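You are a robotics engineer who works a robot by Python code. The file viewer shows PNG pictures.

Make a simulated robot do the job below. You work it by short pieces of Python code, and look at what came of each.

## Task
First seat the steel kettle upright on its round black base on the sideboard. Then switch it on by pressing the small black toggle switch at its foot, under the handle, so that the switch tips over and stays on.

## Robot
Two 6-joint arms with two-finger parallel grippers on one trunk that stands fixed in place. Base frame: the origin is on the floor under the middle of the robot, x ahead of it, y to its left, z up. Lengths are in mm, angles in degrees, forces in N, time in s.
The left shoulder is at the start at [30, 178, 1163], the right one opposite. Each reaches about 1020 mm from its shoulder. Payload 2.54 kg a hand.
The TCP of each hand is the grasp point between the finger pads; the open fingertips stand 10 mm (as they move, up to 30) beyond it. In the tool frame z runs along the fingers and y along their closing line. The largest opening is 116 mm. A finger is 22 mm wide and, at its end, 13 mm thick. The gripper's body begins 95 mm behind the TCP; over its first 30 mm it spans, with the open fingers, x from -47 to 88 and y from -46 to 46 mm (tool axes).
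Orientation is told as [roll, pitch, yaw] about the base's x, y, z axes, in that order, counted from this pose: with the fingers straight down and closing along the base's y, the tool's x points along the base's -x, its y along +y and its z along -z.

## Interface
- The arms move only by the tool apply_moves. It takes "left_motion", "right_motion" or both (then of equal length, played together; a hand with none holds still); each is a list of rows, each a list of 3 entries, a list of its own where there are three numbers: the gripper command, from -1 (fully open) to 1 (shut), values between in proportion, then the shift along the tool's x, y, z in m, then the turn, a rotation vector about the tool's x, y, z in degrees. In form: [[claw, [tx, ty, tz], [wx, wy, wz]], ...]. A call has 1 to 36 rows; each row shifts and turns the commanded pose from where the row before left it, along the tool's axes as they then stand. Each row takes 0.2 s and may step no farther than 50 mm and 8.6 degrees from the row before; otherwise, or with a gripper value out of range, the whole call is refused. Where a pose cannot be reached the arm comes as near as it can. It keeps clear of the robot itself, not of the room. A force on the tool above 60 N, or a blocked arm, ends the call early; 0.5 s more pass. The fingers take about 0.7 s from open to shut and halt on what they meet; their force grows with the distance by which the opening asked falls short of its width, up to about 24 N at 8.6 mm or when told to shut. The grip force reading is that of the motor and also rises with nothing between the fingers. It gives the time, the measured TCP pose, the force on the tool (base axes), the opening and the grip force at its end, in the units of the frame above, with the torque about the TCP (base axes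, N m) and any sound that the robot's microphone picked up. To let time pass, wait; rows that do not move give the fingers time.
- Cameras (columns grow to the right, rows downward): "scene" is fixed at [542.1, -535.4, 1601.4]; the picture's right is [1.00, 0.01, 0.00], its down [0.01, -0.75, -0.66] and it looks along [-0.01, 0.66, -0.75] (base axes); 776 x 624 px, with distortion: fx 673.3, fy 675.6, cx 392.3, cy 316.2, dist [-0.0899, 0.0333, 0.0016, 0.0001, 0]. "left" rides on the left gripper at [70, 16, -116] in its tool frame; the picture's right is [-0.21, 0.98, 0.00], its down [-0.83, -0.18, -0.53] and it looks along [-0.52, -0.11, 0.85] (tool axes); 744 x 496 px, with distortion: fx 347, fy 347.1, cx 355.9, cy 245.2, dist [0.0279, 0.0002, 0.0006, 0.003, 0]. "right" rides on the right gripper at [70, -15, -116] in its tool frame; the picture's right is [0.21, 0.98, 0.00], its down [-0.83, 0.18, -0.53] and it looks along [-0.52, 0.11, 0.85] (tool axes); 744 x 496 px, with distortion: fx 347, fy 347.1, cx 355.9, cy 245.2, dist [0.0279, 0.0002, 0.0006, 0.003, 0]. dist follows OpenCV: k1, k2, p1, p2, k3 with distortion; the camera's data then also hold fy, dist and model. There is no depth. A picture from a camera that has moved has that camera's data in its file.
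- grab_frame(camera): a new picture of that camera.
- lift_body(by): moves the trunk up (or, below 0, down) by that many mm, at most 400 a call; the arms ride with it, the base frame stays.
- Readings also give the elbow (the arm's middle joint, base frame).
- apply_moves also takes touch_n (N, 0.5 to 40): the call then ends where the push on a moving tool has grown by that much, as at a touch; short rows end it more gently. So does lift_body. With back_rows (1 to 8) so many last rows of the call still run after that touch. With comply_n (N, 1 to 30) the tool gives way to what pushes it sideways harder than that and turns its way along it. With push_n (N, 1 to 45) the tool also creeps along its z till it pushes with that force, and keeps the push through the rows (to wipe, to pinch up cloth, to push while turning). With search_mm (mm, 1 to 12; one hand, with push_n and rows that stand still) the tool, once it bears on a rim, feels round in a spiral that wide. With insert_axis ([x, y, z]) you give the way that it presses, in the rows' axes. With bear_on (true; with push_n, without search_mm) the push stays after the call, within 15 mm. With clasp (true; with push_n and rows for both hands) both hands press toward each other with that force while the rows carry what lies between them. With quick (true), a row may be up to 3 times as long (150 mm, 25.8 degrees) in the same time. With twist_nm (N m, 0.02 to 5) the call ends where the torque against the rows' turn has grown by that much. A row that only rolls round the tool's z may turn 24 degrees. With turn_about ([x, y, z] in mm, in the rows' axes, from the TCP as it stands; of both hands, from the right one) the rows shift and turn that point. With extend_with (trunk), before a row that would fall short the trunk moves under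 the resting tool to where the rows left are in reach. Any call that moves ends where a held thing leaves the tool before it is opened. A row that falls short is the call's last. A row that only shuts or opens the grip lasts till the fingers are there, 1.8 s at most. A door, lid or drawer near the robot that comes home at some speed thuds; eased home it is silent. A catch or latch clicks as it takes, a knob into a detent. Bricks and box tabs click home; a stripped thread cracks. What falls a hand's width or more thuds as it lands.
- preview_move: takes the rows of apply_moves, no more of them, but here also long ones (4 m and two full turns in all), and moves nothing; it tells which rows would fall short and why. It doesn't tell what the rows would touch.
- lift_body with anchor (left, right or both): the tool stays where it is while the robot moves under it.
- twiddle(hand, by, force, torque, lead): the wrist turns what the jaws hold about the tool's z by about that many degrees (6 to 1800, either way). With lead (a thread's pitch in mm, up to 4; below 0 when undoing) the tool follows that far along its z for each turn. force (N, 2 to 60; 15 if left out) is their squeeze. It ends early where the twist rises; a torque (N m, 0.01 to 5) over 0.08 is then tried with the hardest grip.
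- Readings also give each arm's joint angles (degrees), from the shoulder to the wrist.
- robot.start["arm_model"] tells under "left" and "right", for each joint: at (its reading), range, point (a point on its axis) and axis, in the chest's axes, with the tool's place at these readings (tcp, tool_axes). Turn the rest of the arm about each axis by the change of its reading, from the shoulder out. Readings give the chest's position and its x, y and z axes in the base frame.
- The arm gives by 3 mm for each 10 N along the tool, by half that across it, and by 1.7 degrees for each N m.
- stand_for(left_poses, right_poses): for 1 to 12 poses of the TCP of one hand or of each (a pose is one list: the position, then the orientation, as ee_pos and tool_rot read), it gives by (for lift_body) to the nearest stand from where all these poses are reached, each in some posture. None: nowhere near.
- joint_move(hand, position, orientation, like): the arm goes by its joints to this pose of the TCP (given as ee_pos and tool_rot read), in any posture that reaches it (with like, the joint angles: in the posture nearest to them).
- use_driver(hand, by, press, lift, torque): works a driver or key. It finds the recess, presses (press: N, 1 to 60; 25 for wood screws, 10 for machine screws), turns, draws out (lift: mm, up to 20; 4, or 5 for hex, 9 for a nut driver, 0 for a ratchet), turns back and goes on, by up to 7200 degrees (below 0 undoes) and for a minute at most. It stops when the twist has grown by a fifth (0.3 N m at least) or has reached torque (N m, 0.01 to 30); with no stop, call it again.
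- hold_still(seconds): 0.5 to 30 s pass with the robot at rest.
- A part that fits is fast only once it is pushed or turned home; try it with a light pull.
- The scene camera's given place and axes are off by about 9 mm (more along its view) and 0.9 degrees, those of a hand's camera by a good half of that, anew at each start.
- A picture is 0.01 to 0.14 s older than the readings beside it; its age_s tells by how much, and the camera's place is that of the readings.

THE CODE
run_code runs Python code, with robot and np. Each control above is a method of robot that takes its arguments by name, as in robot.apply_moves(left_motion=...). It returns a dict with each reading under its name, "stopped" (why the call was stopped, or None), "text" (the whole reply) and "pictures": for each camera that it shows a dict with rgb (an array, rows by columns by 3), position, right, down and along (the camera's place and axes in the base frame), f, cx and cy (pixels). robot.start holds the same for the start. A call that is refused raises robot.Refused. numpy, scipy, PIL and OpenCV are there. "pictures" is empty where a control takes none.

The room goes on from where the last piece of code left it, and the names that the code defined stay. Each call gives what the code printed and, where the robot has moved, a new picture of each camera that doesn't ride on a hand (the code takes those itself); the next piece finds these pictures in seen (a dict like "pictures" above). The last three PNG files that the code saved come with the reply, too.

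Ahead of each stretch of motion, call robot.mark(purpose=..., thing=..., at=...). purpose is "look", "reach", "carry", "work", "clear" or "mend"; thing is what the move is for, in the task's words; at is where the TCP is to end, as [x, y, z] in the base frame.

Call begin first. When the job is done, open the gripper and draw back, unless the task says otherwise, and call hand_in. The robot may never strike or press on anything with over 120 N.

Request:
begin()

```text
The code runs in /workdir/runs/start0.
t: 0.0
left_ee_pos: [378.5, 258.4, 1175.3]
left_tool_rot: [0.0, 0.1, 0.1]
left_wrist_force: [0.3, -0.4, -0.2]
left_moment: [-0.01, 0.0, 0.0]
left_gripper_width: 116.2
left_grasp_force: 0.0
left_joint angles: [13.0, -9.5, 0.0, 106.0, 0.0, 89.9, -13.0]
left_elbow: [-27.4, 161.8, 1511.9]
right_ee_pos: [458.2, -78.7, 1130.1]
right_tool_rot: [0.0, 0.1, -0.1]
right_wrist_force: [0.6, 0.2, -0.2]
right_moment: [-0.01, 0.01, -0.02]
right_gripper_width: 116.1
right_grasp_force: 0.0
right_joint angles: [-12.9, 6.7, 0.0, 114.8, 0.0, 89.9, 12.9]
right_elbow: [71.8, -167.4, 1513.9]
trunk travel left (down, up): [-211.0, 329.0]
chest position: [2.6, -0.0, 1161.0]
chest axes: [[1.0, 0.0002, -0.0019], [-0.0002, 1.0, -0.0004], [0.0019, 0.0004, 1.0]]
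at 0 s; pictures: scene
```

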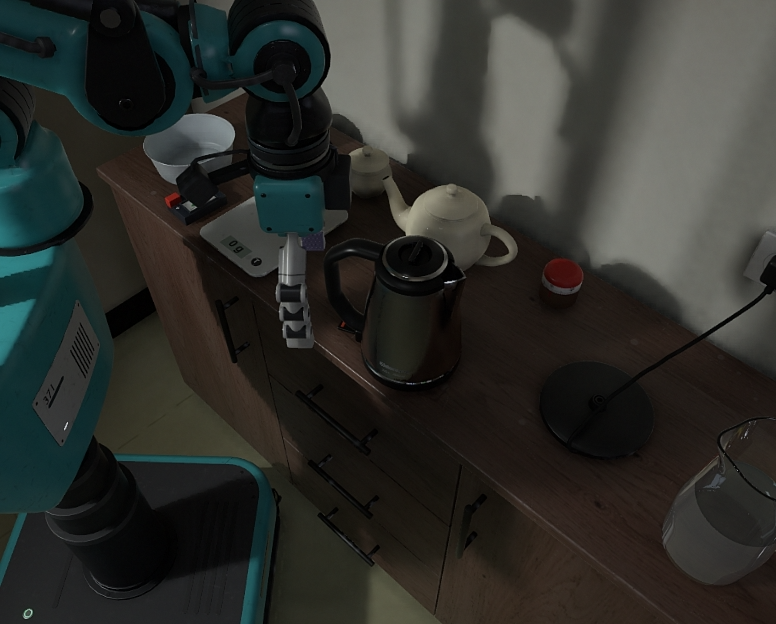

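```python
from PIL import Image
import cv2, json
print(robot.start.keys())
print(robot.start['arm_model'])
S=robot.start['pictures']['scene']
print({k:v for k,v in S.items() if k!='rgb'})
def save(p,name,box=None,scale=1,gamma=1.0):
    im=p['rgb'] if isinstance(p,dict) else p
    if box: im=im[box[1]:box[3],box[0]:box[2]]
    im=(255*(im/255.)**gamma).astype(np.uint8)
    im=cv2.resize(im,None,fx=scale,fy=scale,interpolation=cv2.INTER_CUBIC)
    Image.fromarray(im).save(name)
r=robot.grab_frame(camera='right'); R0=r['pictures']['right']
l=robot.grab_frame(camera='left'); L0=l['pictures']['left']
print({k:v for k,v in R0.items() if k!='rgb'})
save(S,'s.png',(300,200,680,480),3,0.6)
save(R0,'r.png',None,1.5,0.7); save(L0,'l.png',None,1.5,0.7)
```

```text
dict_keys(['stopped', 'text', 't', 'left_ee_pos', 'left_tool_rot', 'left_wrist_force', 'left_moment', 'left_gripper_width', 'left_grasp_force', 'left_joint angles', 'left_elbow', 'right_ee_pos', 'right_tool_rot', 'right_wrist_force', 'right_moment', 'right_gripper_width', 'right_grasp_force', 'right_joint angles', 'right_elbow', 'trunk travel left (down, up)', 'chest position', 'chest axes', 'pictures', 'arm_model'])
{'left': {'at': [12.97, -9.46, 0.0, 105.98, 0.01, 89.94, -12.96], 'range': [[-129.0, 129.0], [-52.0, 84.0], [0.0, 0.0], [28.0, 167.0], [-164.0, 164.0], [-115.0, 115.0], [-172.0, 172.0]], 'point': [[28.1, 177.7, -162.3], [27.8, 177.7, 1.4], [10.6, 173.7, 106.0], [-29.5, 164.5, 350.1], [276.4, 235.0, 260.9], [373.9, 257.4, 261.1], [374.1, 257.4, 196.1]], 'axis': [[-0.0019, -0.0004, 1.0], [0.0, 0.0, 0.0], [0.0, 0.0, 0.0], [0.0, 0.0, 0.0], [-0.9745, -0.2245, -0.0019], [-0.2245, 0.9745, -0.0002], [-0.0029, -0.0005, 1.0]], 'slides': [False, False, False, False, False, False, False], 'tcp': [374.6, 257.5, 16.1], 'tool_axes':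 [[-1.0, -0.0002, -0.0029], [-0.0002, 1.0, 0.0005], [0.0029, 0.0005, -1.0]]}, 'right': {'at': [-12.92, 6.65, 0.0, 114.82, -0.02, 89.94, 12.92], 'range': [[-129.0, 129.0], [-52.0, 84.0], [0.0, 0.0], [28.0, 167.0], [-164.0, 164.0], [-115.0, 115.0], [-172.0, 172.0]], 'point': [[28.1, -178.5, -162.5], [27.8, -178.6, 1.3], [39.6, -175.9, 106.7], [67.1, -169.6, 352.6], [356.1, -103.2, 216.2], [453.5, -80.9, 216.4], [453.7, -80.8, 151.4]], 'axis': [[0.0019, 0.0004, -1.0], [0.0, 0.0, 0.0], [0.0, 0.0, 0.0], [0.0, 0.0, 0.0], [0.9747, 0.2237, 0.0019], [-0.2237, 0.9747, -0.0003], [0.0029, 0.0003, -1.0]], 'slides': [False, False, False, False, False, False, False], 'tcp': [454.2, -80.8, -28.6], 'tool_axes': [[-1.0, -0.0002, -0.0029], [-0.0002, 1.0, 0.0003], [0.0029, 0.0003, -1.0]]}}
{'position': array([ 542.1, -535.4, 1601.4]), 'right': array([1.  , 0.01, 0.  ]), 'down': array([ 0.0075, -0.7531, -0.6579]), 'along': array([-0.0065,  0.6579, -0.7531]), 'f': 673.3, 'cx': 392.3, 'cy': 316.2, 'fy': 675.6, 'dist': array([-0.0899,  0.0333,  0.0016,  0.0001,  0.    ]), 'model': 'radial', 'age_s': 0.032}
{'position': array([ 390.4,  -95.9, 1246.9]), 'right': array([-0.2145,  0.9767, -0.0015]), 'down': array([0.8274, 0.1826, 0.5313]), 'along': array([ 0.5192,  0.1128, -0.8472]), 'f': 347.0, 'cx': 355.9, 'cy': 245.2, 'fy': 347.1, 'dist': array([0.0279, 0.0002, 0.0006, 0.003 , 0.    ]), 'model': 'radial', 'age_s': 0.047}
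at 0 s; pictures: s.png, r.png, l.png
```

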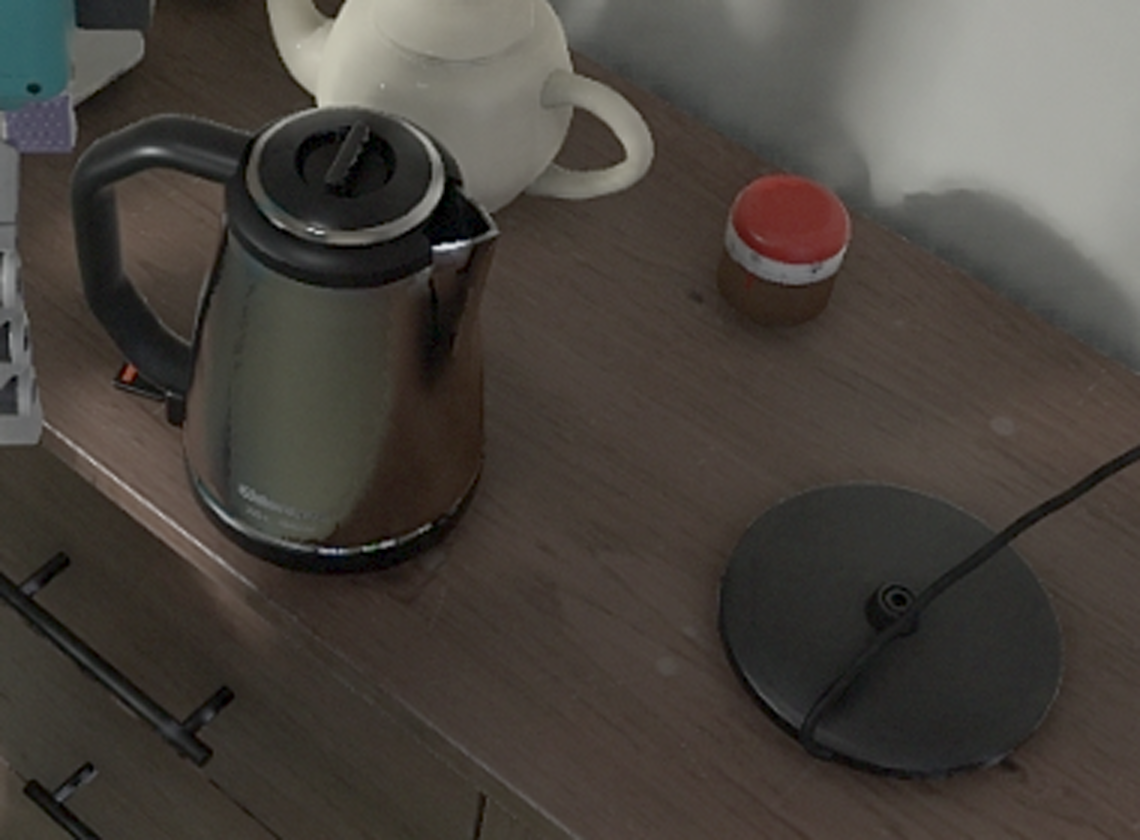

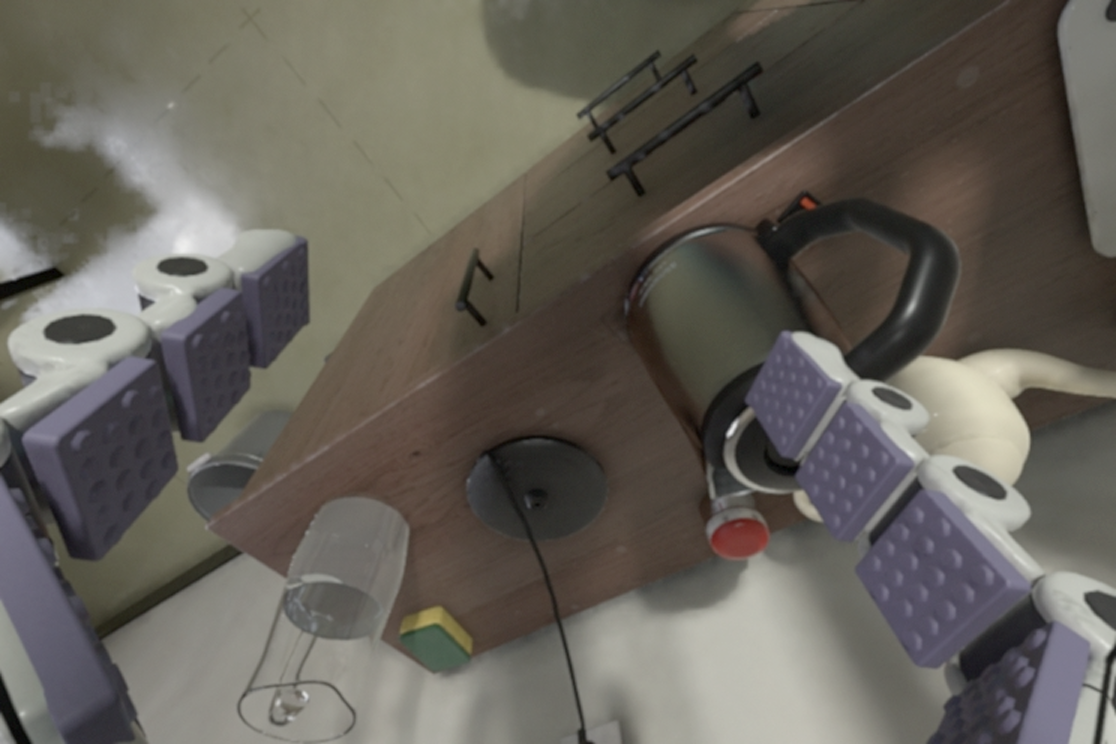

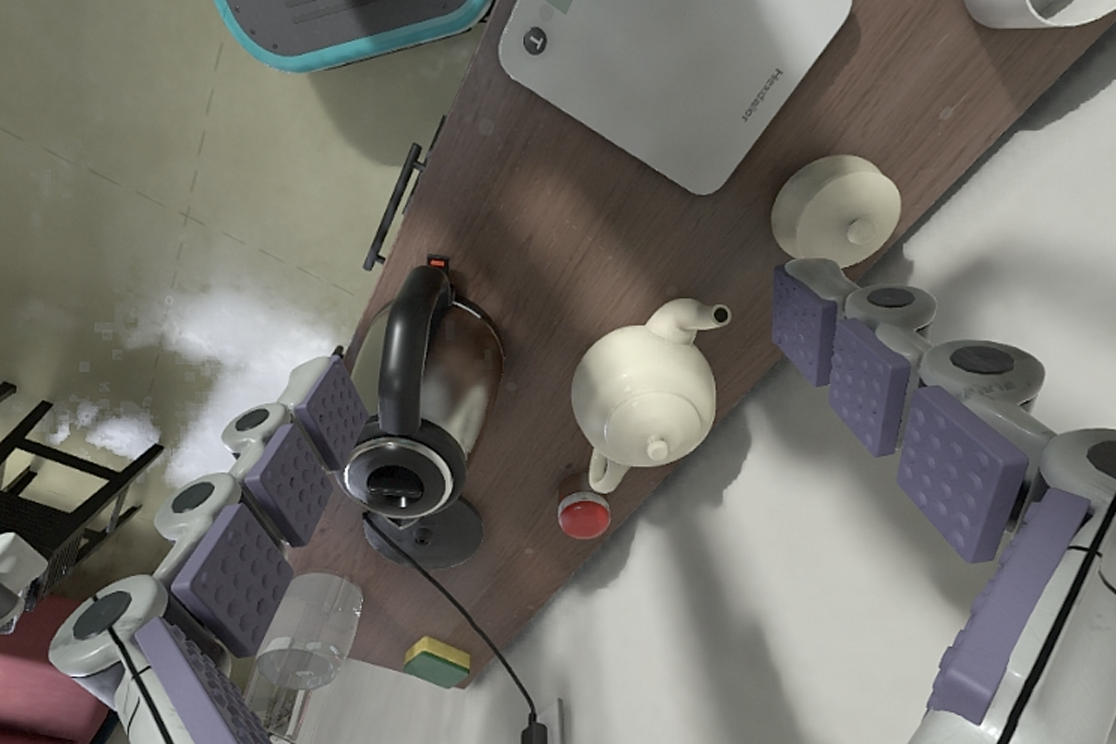

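```python
save(S,'s.png',(520,220,776,480),4.5,0.5)
save(R0,'r.png',(290,270,440,496),4.5,0.6); save(L0,'l.png',(220,320,400,496),5.5,0.6)
print({k:v for k,v in L0.items() if k!='rgb'})
```

```text
{'position': array([ 309.5,  274.7, 1289.3]), 'right': array([ 2.137e-01,  9.769e-01, -7.000e-04]), 'down': array([ 0.8262, -0.1804,  0.5337]), 'along': array([ 0.5212, -0.1147, -0.8457]), 'f': 347.0, 'cx': 355.9, 'cy': 245.2, 'fy': 347.1, 'dist': array([0.0279, 0.0002, 0.0006, 0.003 , 0.    ]), 'model': 'radial', 'age_s': 0.041}
at 0 s; pictures: s.png, r.png, l.png
```

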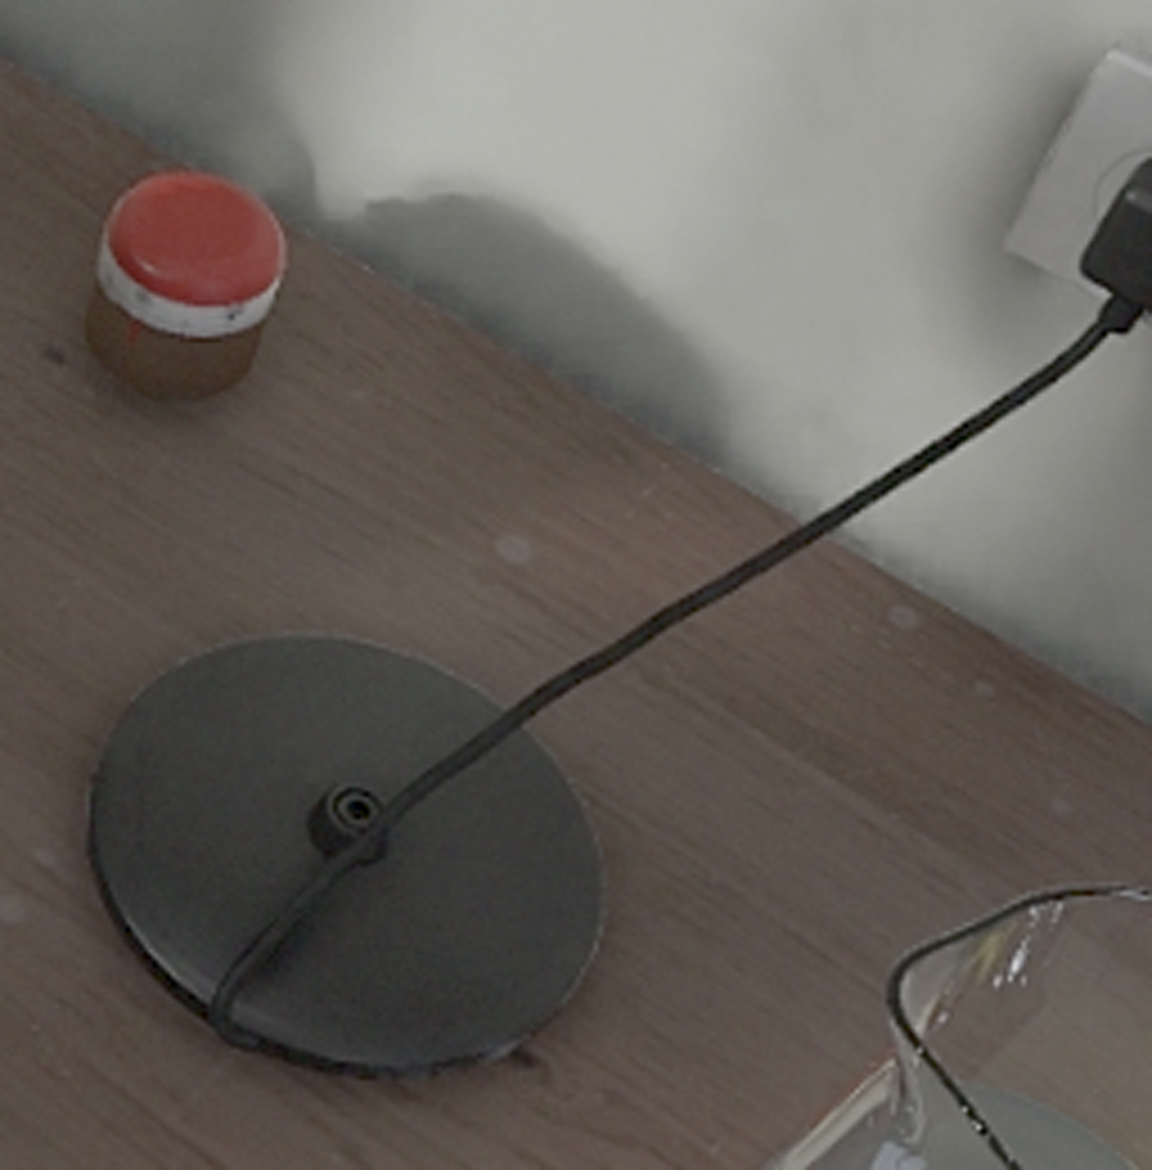

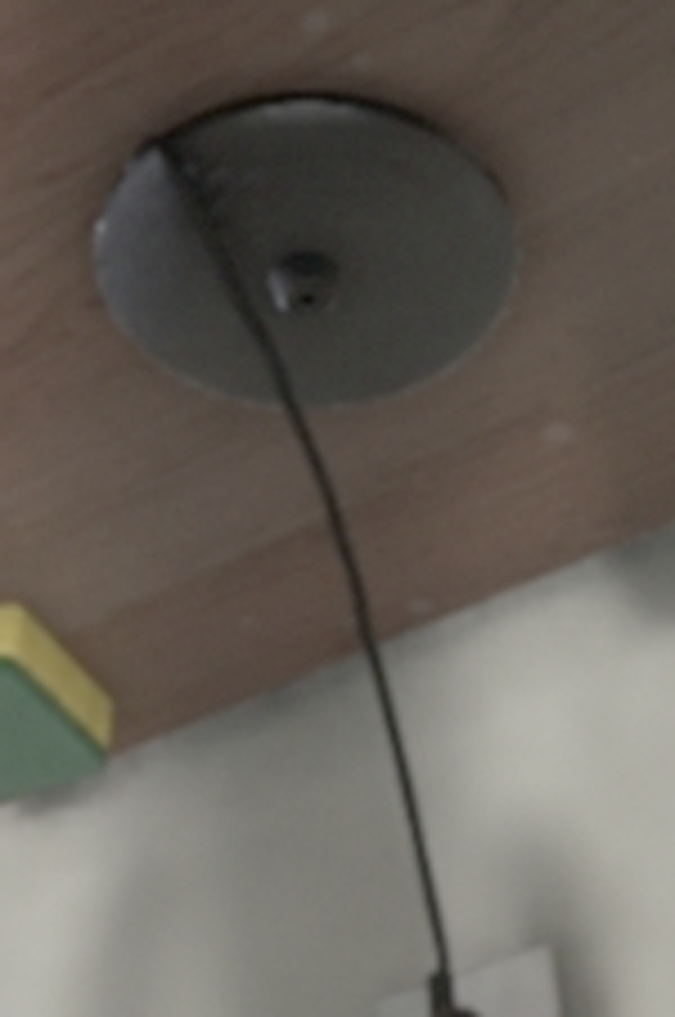

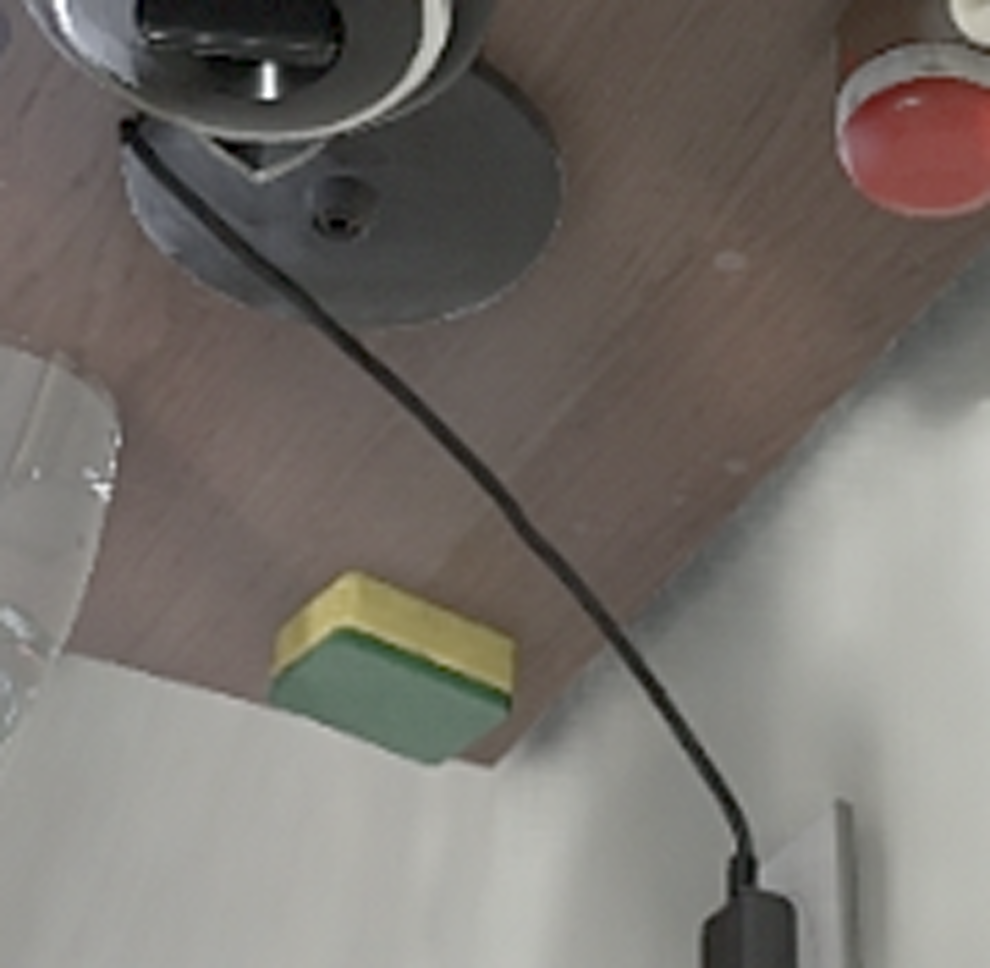

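```python
def K(p): return np.array([[p['f'],0,p['cx']],[0,p['fy'],p['cy']],[0,0,1.]])
def Rm(p):
    M=np.array([p['right'],p['down'],p['along']],float); u,s,v=np.linalg.svd(M); return u@v
def ray(p,uv):
    n=cv2.undistortPoints(np.array([[uv]],float),K(p),np.array(p['dist']))[0,0]
    d=Rm(p).T@np.array([n[0],n[1],1]); return np.array(p['position'],float),d/np.linalg.norm(d)
def proj(p,X):
    X=np.atleast_2d(np.array(X,float)); Xc=(X-p['position'])@Rm(p).T
    return cv2.projectPoints(Xc,np.zeros(3),np.zeros(3),K(p),np.array(p['dist']))[0][:,0]
def tri(*obs):
    A=np.zeros((3,3));b=np.zeros(3)
    for p,uv in obs:
        o,d=ray(p,uv);M=np.eye(3)-np.outer(d,d);A+=M;b+=M@o
    X=np.linalg.solve(A,b)
    return X.round(1),[ (proj(p,X)[0]-uv).round(1) for p,uv in obs]
def onz(p,uv,z):
    o,d=ray(p,uv); return o+d*(z-o[2])/d[2]
print('peg top',tri((S,(520+354/4.5,220+808/4.5)),(R0,(290+305/4.5,270+296/4.5)),(L0,(220+339/5.5,320+221/5.5))))
print('plug',tri((S,(520+1117/4.5,220+322/4.5)),(R0,(290+441/4.5,270+972/4.5)),(L0,(220+741/5.5,320+855/5.5))))
print('red lid',tri((S,(520+195/4.5,220+235/4.5)),(R0,(739/1.5,538/1.5)),(L0,(585/1.5,519/1.5))))
print('spot',tri((S,(520+514/4.5,220+548/4.5)),(R0,(290+557/4.5,270+432/4.5)),(L0,(220+730/5.5,320+260/5.5))))
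print('spot2',tri((S,(520+902/4.5,220+617/4.5)),(R0,(290+420/4.5,270+606/4.5)),(L0,(220+736/5.5,320+466/5.5))))
print('orange',tri((S,(300+128/3,200+374/3)),(R0,(807/1.5,203/1.5)),(L0,(437/1.5,264/1.5))))
print('cord start',tri((S,(520+220/4.5,220+1020/4.5)),(R0,(290+160/4.5,270+143/4.5)),(L0,(220+128/5.5,320+128/5.5))))
save(S,'s.png',(310,220,480,400),6,0.5)
save(R0,'r.png',(400,110,660,350),4.5,0.6); save(L0,'l.png',(210,155,350,365),5.5,0.6)
```

```text
peg top (array([832.9,   3.3, 816.5]), [array([ 3. , -3.1]), array([-0.3, -1.2]), array([-1.2, -1.6])])
plug (array([1064.2,  105.9,  936. ]), [array([ 0.9, -4.5]), array([-2.3, -3.2]), array([-0. , -0.2])])
red lid (array([809.2, 228.9, 843.8]), [array([ 0.5, -3. ]), array([-2.4, -0.7]), array([-0.2, -1.4])])
spot (array([919. , 132.6, 789. ]), [array([ 1.5, -3.6]), array([-1.7, -1.2]), array([-0.5, -1.4])])
spot2 (array([1051.4,  105.1,  788.4]), [array([ 2. , -4.4]), array([-1.6, -1.9]), array([-0.5, -1.1])])
orange (array([460.5, 143.1, 810.4]), [array([ 1.3, -2.7]), array([-4.1,  4.2]), array([-2.2, -5.4])])
cord start (array([783.3, -63.7, 801.4]), [array([ 3.5, -3.3]), array([-0.6, -0.6]), array([-1.3, -2.2])])
at 0 s; pictures: s.png, r.png, l.png
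```

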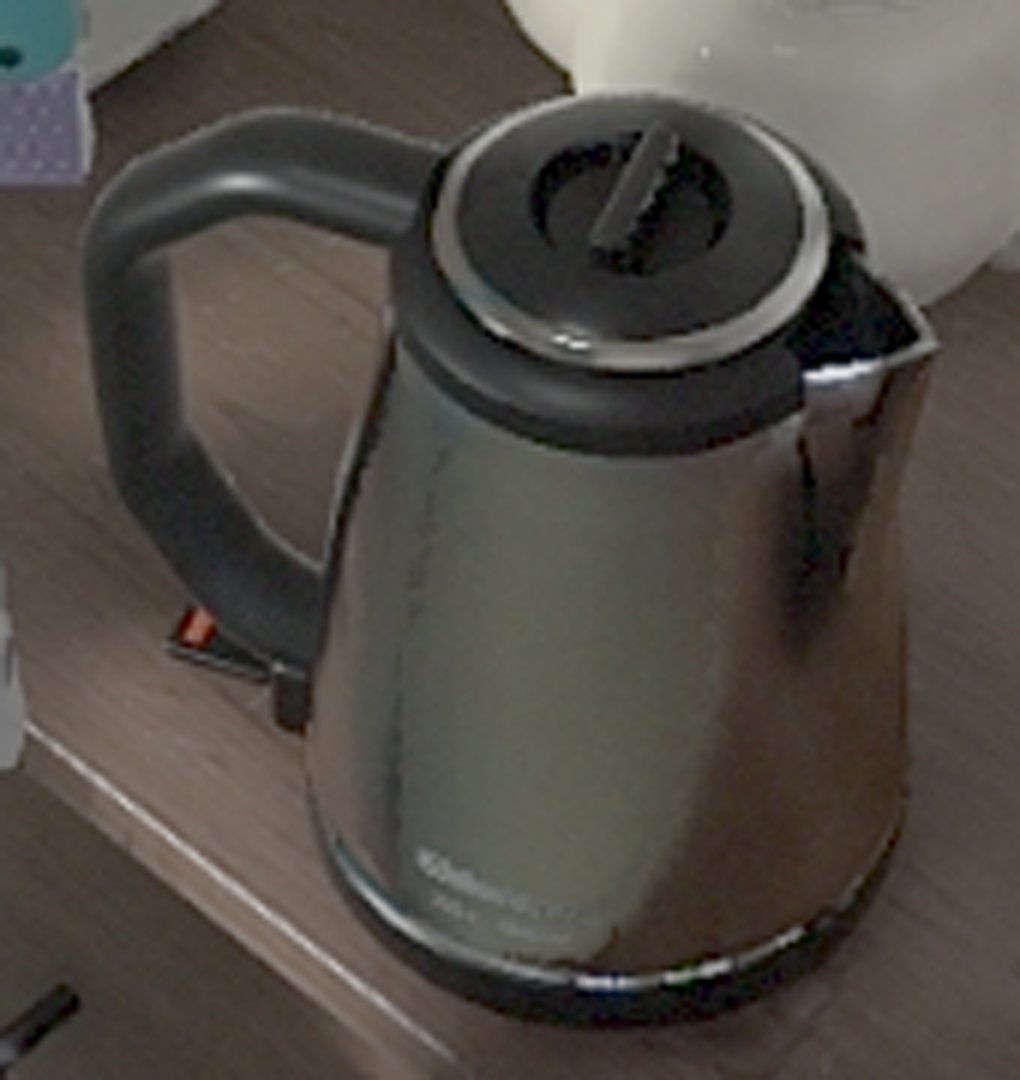

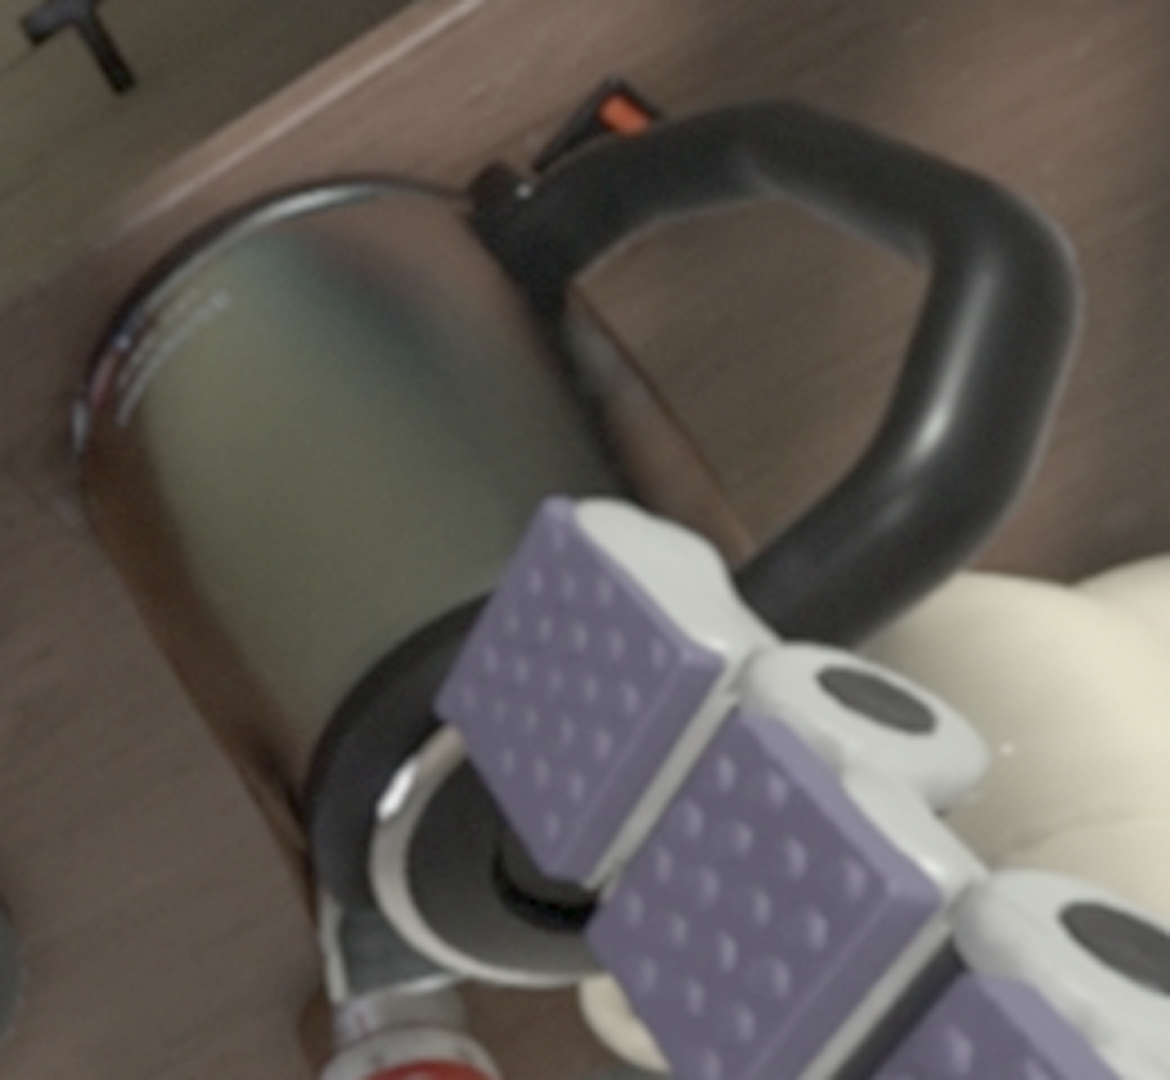

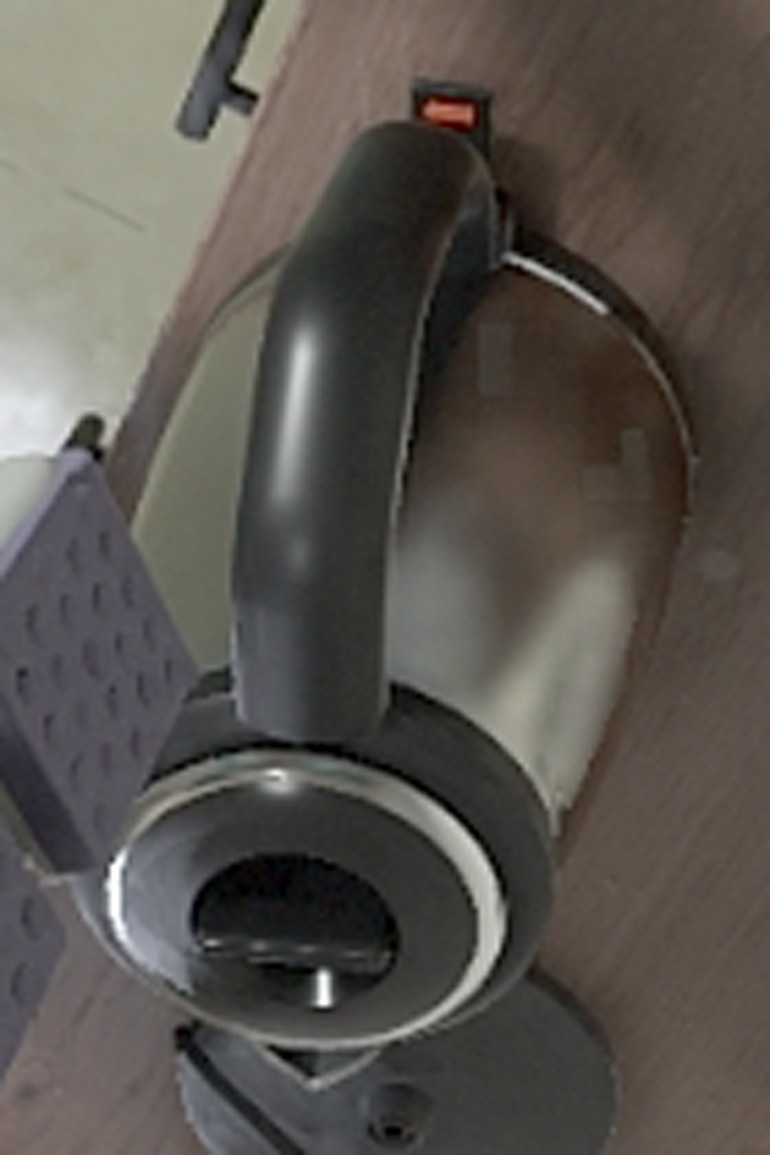

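```python
save(S,'s.png',(190,120,480,480),3.5,0.55)
save(R0,'r.png',(380,0,744,260),3.2,0.6); save(L0,'l.png',(230,0,620,370),3,0.7)
```

```text
at 0 s; pictures: s.png, r.png, l.png
```

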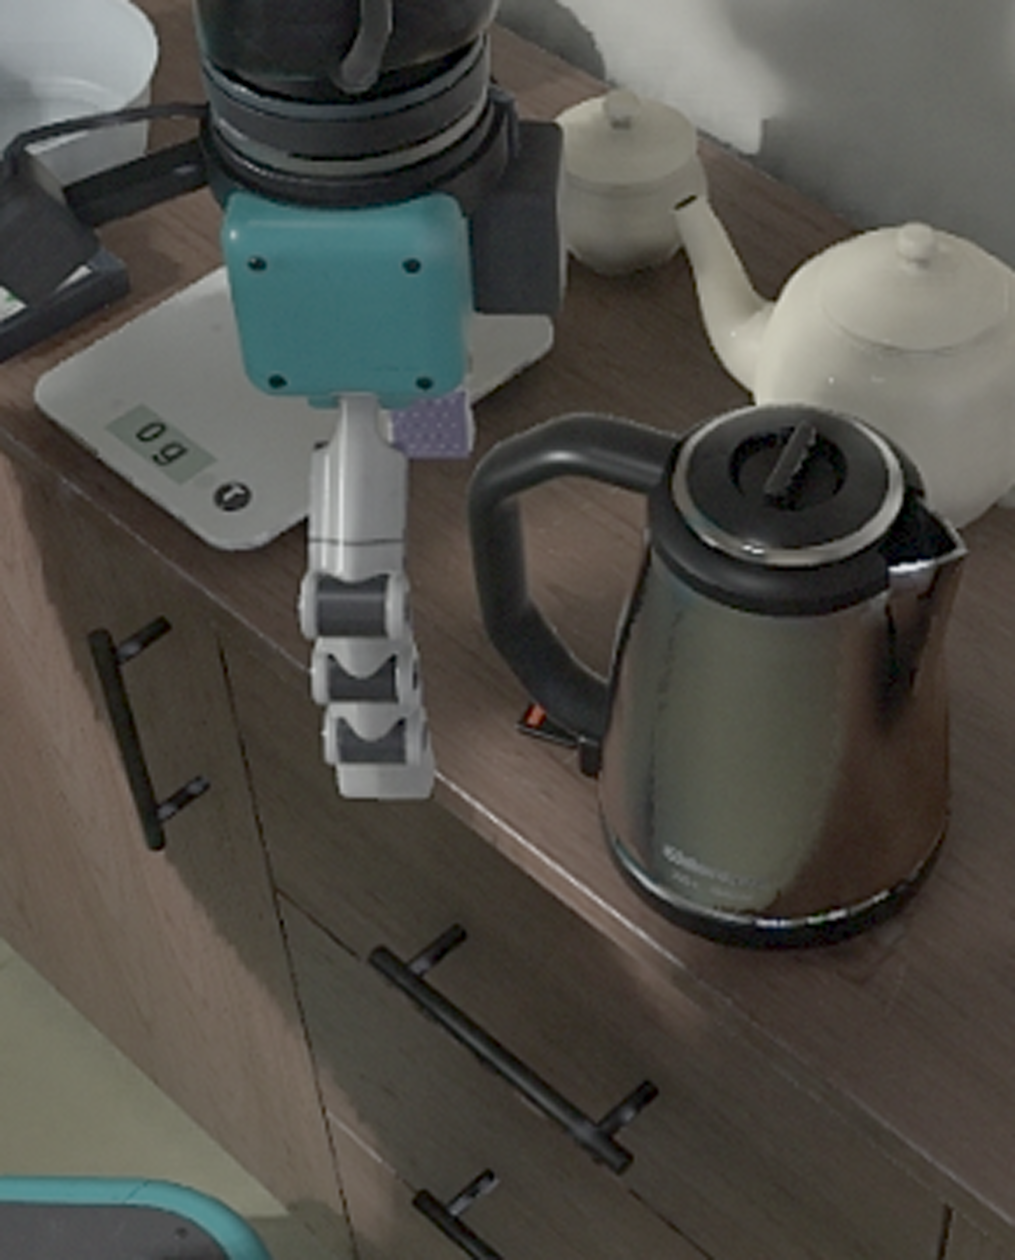

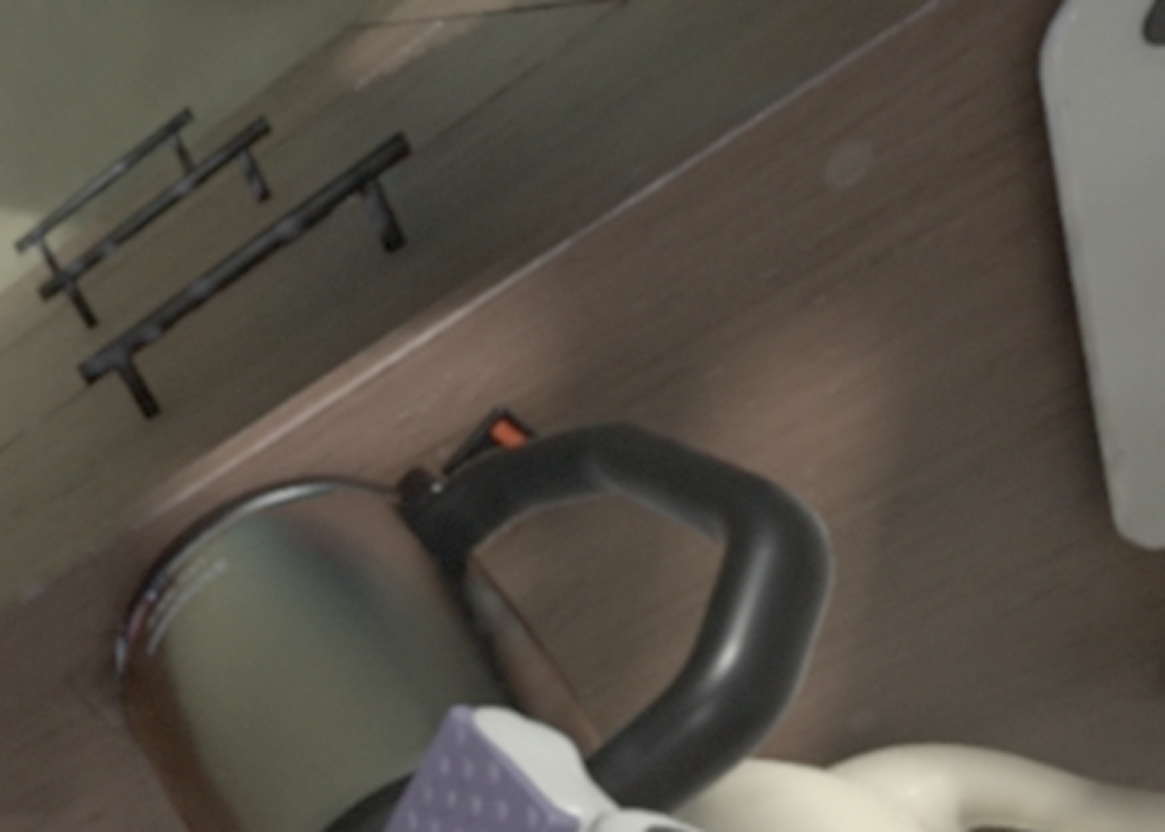

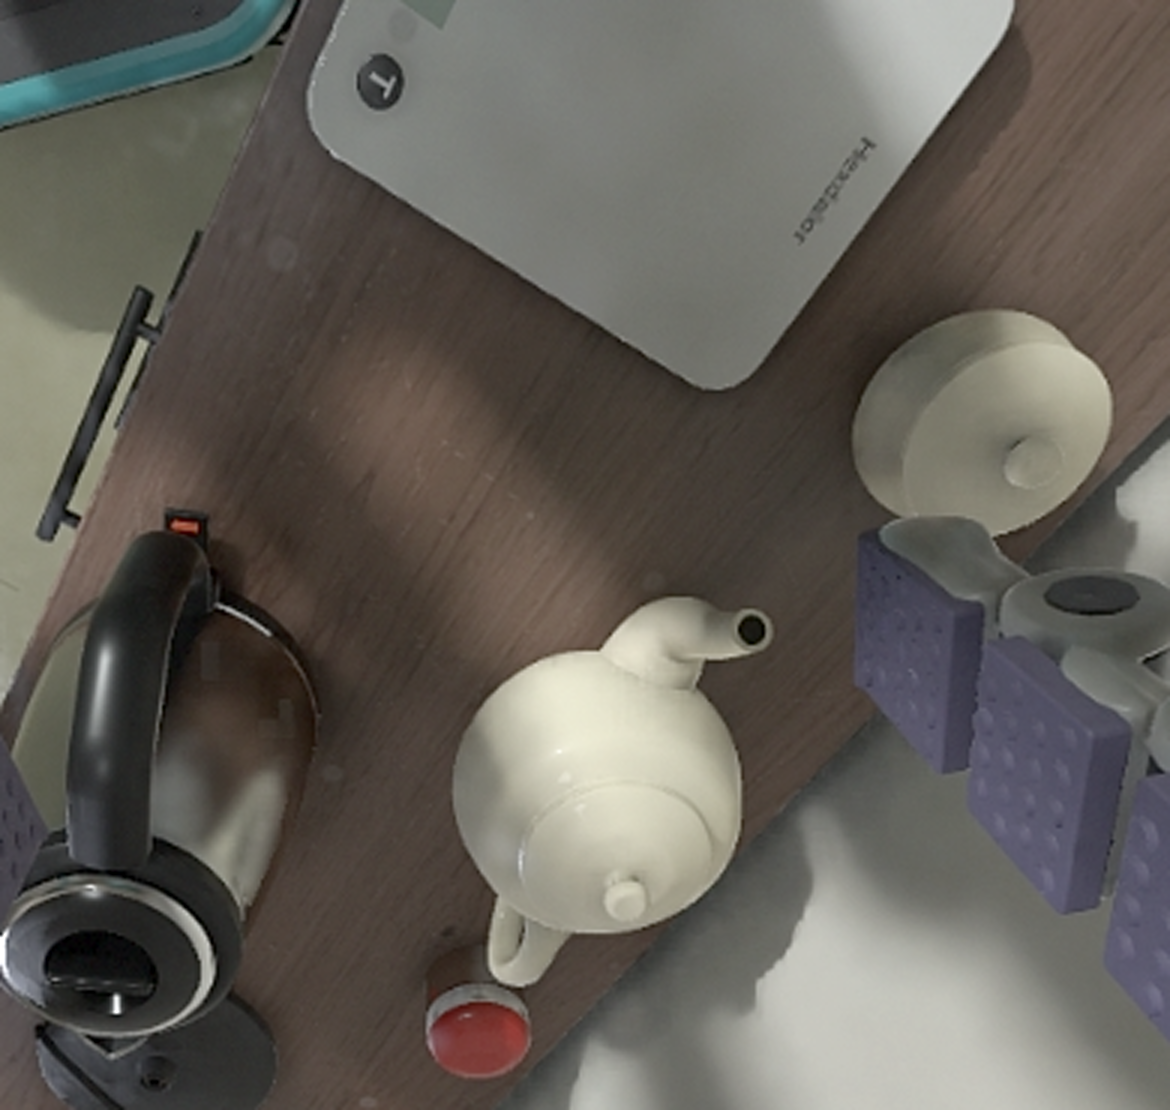

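```python
from scipy.spatial.transform import Rotation as Rot
from scipy.optimize import least_squares
def z(x0,y0,s): return lambda u,v:(x0+(u+.5)/s-.5,y0+(v+.5)/s-.5)
s1=z(520,220,4.5);r1=z(290,270,4.5);l1=z(220,320,5.5)
s2=z(310,220,6);r2=z(400,110,4.5);l2=z(210,155,5.5)
s3=z(190,120,3.5);r3=z(380,0,3.2);l3=z(230,0,3); h=z(0,0,1.5)
views={'S':('scene',S),'R0':('right',R0),'L0':('left',L0)}
pts={
'peg':{'S':s1(354,808),'R0':r1(305,296),'L0':l1(339,221)},
'plug':{'S':s1(1117,322),'R0':r1(441,972),'L0':l1(741,855)},
'red':{'S':s1(195,235),'R0':h(739,538),'L0':l3(479,1041)},
'spot':{'S':s1(514,548),'R0':r1(557,432),'L0':l1(730,260)},
'spot2':{'S':s1(902,617),'R0':r1(420,606),'L0':l1(736,466)},
'spot3':{'R0':r3(848,164),'L0':l3(282,252)},
'spot4':{'S':s1(8,907),'R0':r1(314,20)},
'swc':{'S':s2(167,645),'R0':r2(614,79),'L0':l2(414,80)},
'spout':{'S':s2(935,345),'R0':r2(340,1003),'L0':l2(316,1087)},
'tknob':{'S':s3(916,236),'L0':l3(627,902)},
'tspout':{'S':s3(685,202),'L0':l3(752,629)},
'sknob':{'S':s3(621,101),'L0':l3(1035,465)},
'T':{'S':s3(232,495),'L0':l3(380,82)},
'h1a':{'S':s3(376,956),'R0':r3(405,143),'L0':l3(144,289)},
'h1b':{'S':s3(626,1164),'R0':r3(84,374),'L0':l3(45,537)},
'h2a':{'S':s3(419,1198),'R0':r3(267,125)},
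}
def corr(p,c):
    q=dict(p); M=Rm(p)
    q['position']=np.array(p['position'])+M.T@c[:3]
    M2=Rot.from_rotvec(np.radians(c[3:])).as_matrix()@M
    q['right'],q['down'],q['along']=M2; return q
cams=['scene','right','left']
def BA(pts,views,flat=('spot','spot2','spot3','spot4'),extra=None):
    names=list(pts)
    X0=[tri(*[(views[v][1],uv) for v,uv in pts[n].items()])[0] for n in names]
    def f(x):
        C={c:x[6*i:6*i+6] for i,c in enumerate(cams)}
        V={v:corr(p,C[c]) for v,(c,p) in views.items()}
        X=dict(zip(names,x[18:].reshape(-1,3))); res=[]
        for n in names:
            for v,uv in pts[n].items(): res+=list((proj(V[v],X[n])[0]-uv)/0.6)
        res+=list(C['scene']/[4.5,4.5,7,.52,.52,.52])
        for c in cams[1:]: res+=list(C[c]/[2.7,2.7,3.5,.3,.3,.3])
        zz=np.array([X[n][2] for n in flat]); res+=list((zz-zz.mean())/0.5)
        if extra: res+=list(extra(V,X))
        return np.array(res)
    s=least_squares(f,np.r_[np.zeros(18),np.ravel(X0)],loss='soft_l1',f_scale=2)
    x=s.x;C={c:x[6*i:6*i+6] for i,c in enumerate(cams)}
    V={v:corr(p,C[c]) for v,(c,p) in views.items()}
    X=dict(zip(names,x[18:].reshape(-1,3)))
    for c in C: print(c,C[c].round(2))
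    for n in names: print(n,X[n].round(1),{v:(proj(V[v],X[n])[0]-uv).round(1).tolist() for v,uv in pts[n].items()})
    return C,V,X
C,V,X=BA(pts,views)
```

```text
scene [ 2.17 -3.86  1.48 -0.07  0.03  0.33]
right [-0.99  1.    7.8   0.2   0.03 -0.3 ]
left [-1.45 -2.04 -6.74  0.12  0.2  -0.15]
peg [827.9   0.9 825. ] {'S': [0.3, 0.1], 'R0': [0.6, -0.1], 'L0': [-0.5, -0.0]}
plug [1058.3  102.2  942.6] {'S': [-0.3, 0.2], 'R0': [-0.4, 0.0], 'L0': [0.6, 0.3]}
red [806.5 224.  851.2] {'S': [-0.0, 0.3], 'R0': [0.3, 0.5], 'L0': [-0.1, -0.3]}
spot [913.9 128.6 797.6] {'S': [-0.1, -0.1], 'R0': [0.0, 0.1], 'L0': [-0.1, 0.1]}
spot2 [1044.2  101.1  797.6] {'S': [0.1, -0.5], 'R0': [-0.2, -0.2], 'L0': [-0.2, -0.0]}
spot3 [358.2 217.8 797.7] {'R0': [-0.1, 0.2], 'L0': [-0.0, -0.3]}
spot4 [721.1 -19.3 797.8] {'S': [0.1, 0.3], 'R0': [0.3, 0.0]}
swc [452.7 135.3 813.5] {'S': [-0.1, 0.3], 'R0': [0.2, 0.0], 'L0': [0.0, 0.2]}
spout [632.3  80.7 983.7] {'S': [0.3, -0.9], 'R0': [-0.3, -0.4], 'L0': [-0.1, -0.1]}
tknob [626.5 313.1 945.9] {'S': [-0.1, 0.1], 'L0': [0.1, 0.1]}
tspout [521.7 379.2 913.2] {'S': [0.0, -0.0], 'L0': [-0.0, -0.0]}
sknob [486.1 492.4 891.6] {'S': [-0.0, 0.0], 'L0': [0.0, 0.0]}
T [307.5 272.5 819.6] {'S': [0.2, -0.0], 'L0': [-0.1, -0.1]}
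h1a [375.9 120.6 658. ] {'S': [-0.1, -0.0], 'R0': [-0.1, -0.3], 'L0': [0.2, 0.4]}
h1b [501.1   8.7 658.3] {'S': [-0.4, -0.0], 'R0': [-0.3, 0.6], 'L0': [0.1, -0.4]}
h2a [376.1 119.8 422.5] {'S': [0.2, -0.1], 'R0': [-0.0, -0.2]}
at 0 s; pictures: none, as the robot has not moved
```

```python
cS=[s1(*p) for p in [(250,1042),(222,1025),(228,985),(270,940),(330,875),(400,803),(500,730),(560,685),(660,622),(800,540),(950,440),(1060,370),(1110,325)]]
cL=np.array([l1(*p) for p in [(126,122),(132,140),(170,185),(230,240),(290,288),(350,345),(420,410),(500,495),(580,590),(660,695),(730,800),(743,855)]])
cR=np.array([r1(*p) for p in [(160,143),(190,200),(230,275),(270,350),(295,420),(330,500),(360,620),(390,730),(420,860),(441,972)]])
def dpoly(P,q):
    a=P[:-1];b=P[1:];t=np.clip(((q-a)*(b-a)).sum(1)/((b-a)**2).sum(1),0,1);return np.linalg.norm(a+t[:,None]*(b-a)-q,axis=1).min()
for uv in cS:
    zs=np.arange(790,960,.5)
    e=[dpoly(cL,proj(V['L0'],onz(V['S'],uv,zz))[0])**2+dpoly(cR,proj(V['R0'],onz(V['S'],uv,zz))[0])**2 for zz in zs]
    i=np.argmin(e);print(onz(V['S'],uv,zs[i]).round(1),round(e[i]**.5,1))
def fitcircle(obs,x0,fixz=None):
    def f(x):
        t=np.linspace(0,2*np.pi,361);zz=x[2] if fixz is None else fixz
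        P=np.c_[x[0]+x[3]*np.cos(t),x[1]+x[3]*np.sin(t),0*t+zz];r=[]
        for p,uvs in obs:
            Q=proj(p,P).astype(np.float32)
            r+=[cv2.pointPolygonTest(Q,(float(u[0]),float(u[1])),True) for u in uvs]
        return r
    s=least_squares(f,x0,diff_step=1e-3,x_scale=1,jac=lambda x:np.array([(np.array(f(x+d))-np.array(f(x-d)))/.4 for d in np.eye(4)*.2]).T);return s.x.round(1),np.round(s.fun,1)
baseS=[s1(*p) for p in [(88,810),(110,730),(180,660),(300,632),(420,660),(560,770),(604,890),(570,995),(450,1060),(320,1055),(150,950)]]
baseR=[r1(*p) for p in [(95,250),(130,340),(200,387),(330,406),(450,365),(519,260),(470,160),(310,100)]]
baseL=[l1(*p) for p in [(130,200),(200,278),(380,328),(500,292),(563,190),(530,115)]]
print('base',fitcircle([(V['S'],baseS),(V['R0'],baseR),(V['L0'],baseL)],np.array([828,1,812,77.])))
lidS=[s2(*p) for p in [(432,235),(470,155),(560,100),(720,108),(800,165),(830,240),(790,315),(640,372),(520,340),(455,290)]]
lidL=[l2(*p) for p in [(104,890),(150,795),(280,750),(420,790),(505,910),(460,1000),(320,1047),(180,1005)]]
lidR=[r2(*p) for p in [(430,735),(385,795),(370,865),(400,935),(470,977),(560,986)]]
print('lid',fitcircle([(V['S'],lidS),(V['R0'],lidR),(V['L0'],lidL)],np.array([570,100,995,43.])))
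ringS=[s2(*p) for p in [(335,850),(420,930),(520,972),(600,983),(700,972),(800,932),(880,862)]]
ringL=[l2(*p) for p in [(510,258),(600,305),(660,375),(690,450),(250,280),(215,322)]]
ringR=[r2(*p) for p in [(440,192),(330,193),(260,220),(170,290),(120,345),(80,425)]]
print('ring',fitcircle([(V['S'],ringS),(V['R0'],ringR),(V['L0'],ringL)],np.array([570,100,812,75.])))
```

```text
[789.  -67.6 800.5] 3.1
[779.3 -65.9 807.5] 1.0
[779.7 -59.3 819.5] 0.1
[792.2 -48.8 828. ] 0.6
[811.  -32.1 838. ] 0.7
[833.6 -12.7 848. ] 0.3
[865.8   7.1 858.5] 0.1
[885.7  19.9 864.5] 0.2
[917.9  36.5 875. ] 0.5
[963.6  58.2 889. ] 0.4
[1011.2   81.8  910. ] 0.6
[1045.2   96.9  926.5] 0.6
[1056.9  102.2  941.5] 0.2
base (array([8.286e+02, 6.000e-01, 8.089e+02, 8.090e+01]), array([-0.2,  0.2, -0.2, -0.3,  0.5,  0.8,  0.1, -0.5,  0.1,  0.4,  0.8,
       -0.2, -0.3, -0.2, -0. ,  0.3, -0.3,  0.3, -0.6, -0.3,  0.1, -0.3,
        0.1, -0.4, -0.2]))
lid (array([567.2, 104.2, 993.5,  43. ]), array([-0.9,  0.4, -0.3, -0. ,  0.8,  0.5,  0.6, -0.5,  0.2, -0.4, -1. ,
       -0.4,  0.2,  0.2, -0.3, -0.5,  0.9,  1.6,  0.1, -0.1, -0.4,  0.3,
       -0.7, -0.6]))
ring (array([565.4, 103.5, 820.9,  76.3]), array([-0.2, -0.1, -0.1, -0.1,  0.2,  0.1, -0.4, -0.8, -1.2, -0.4,  1.4,
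        0.6, -0.9,  0.6,  0. ,  0.3,  0.1, -0. ,  1.4]))
at 0 s; pictures: none, as the robot has not moved
```

```python
kc=np.array([566.2,103.9,797.6])
o=tri((V['R0'],r2(625,113)),(V['L0'],l2(449,110)));print(o)
print(np.degrees(np.arctan2(o[0][1]-kc[1],o[0][0]-kc[0])))
print(onz(V['L0'],l2(492,90),813.5),onz(V['L0'],l2(414,80),813.5))
def rect(p,c,ang,name,r0=-100,r1=180,z0=-20,z1=230,s=4,gamma=.5,off=0):
    u=np.array([np.cos(np.radians(ang)),np.sin(np.radians(ang)),0]);n=np.array([-u[1],u[0],0])
    rr,zz=np.meshgrid(np.arange(r0,r1,1/s),np.arange(z1,z0,-1/s))
    P=c+off*n+rr.reshape(-1,1)*u+zz.reshape(-1,1)*np.array([0,0,1])
    Xc=(P-p['position'])@Rm(p).T;x=Xc[:,0]/Xc[:,2];y=Xc[:,1]/Xc[:,2];k1,k2,p1,p2,k3=p['dist'];q=x*x+y*y
    xd=x*(1+k1*q+k2*q*q)+2*p1*x*y+p2*(q+2*x*x);yd=y*(1+k1*q+k2*q*q)+p1*(q+2*y*y)+2*p2*x*y
    im=cv2.remap(p['rgb'],(xd*p['f']+p['cx']).reshape(rr.shape).astype(np.float32),(yd*p['fy']+p['cy']).reshape(rr.shape).astype(np.float32),cv2.INTER_CUBIC)
    im=(255*(im/255.)**gamma).astype(np.uint8);ov=im.copy()
    for r in range(int(np.ceil(r0/20)*20),r1,20):
        cv2.line(ov,(int((r-r0)*s),0),(int((r-r0)*s),9999),(0,255,255),1);cv2.putText(im,str(r),(int((r-r0)*s)+2,12),0,.45,(255,255,0));cv2.putText(ov,str(r),(int((r-r0)*s)+2,12),0,.45,(255,255,0))
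    for zq in range(int(np.ceil(z0/20)*20),z1,20):
        cv2.line(ov,(0,int((z1-zq)*s)),(9999,int((z1-zq)*s)),(0,255,255),1);cv2.putText(im,str(zq),(2,int((z1-zq)*s)-2),0,.45,(255,255,0));cv2.putText(ov,str(zq),(2,int((z1-zq)*s)-2),0,.45,(255,255,0))
    Image.fromarray((im*.7+ov*.3).astype(np.uint8)).save(name)
rect(V['S'],kc,160,'s.png');rect(V['R0'],kc,160,'r.png')
```

```text
(array([461. , 141.8, 814.6]), [array([-0.1,  0.8]), array([-0.3, -0.6])])
160.18762458959776
[459.44695703 154.43135045 813.5       ] [452.42672389 135.32120331 813.5       ]
at 0 s; pictures: s.png, r.png
```

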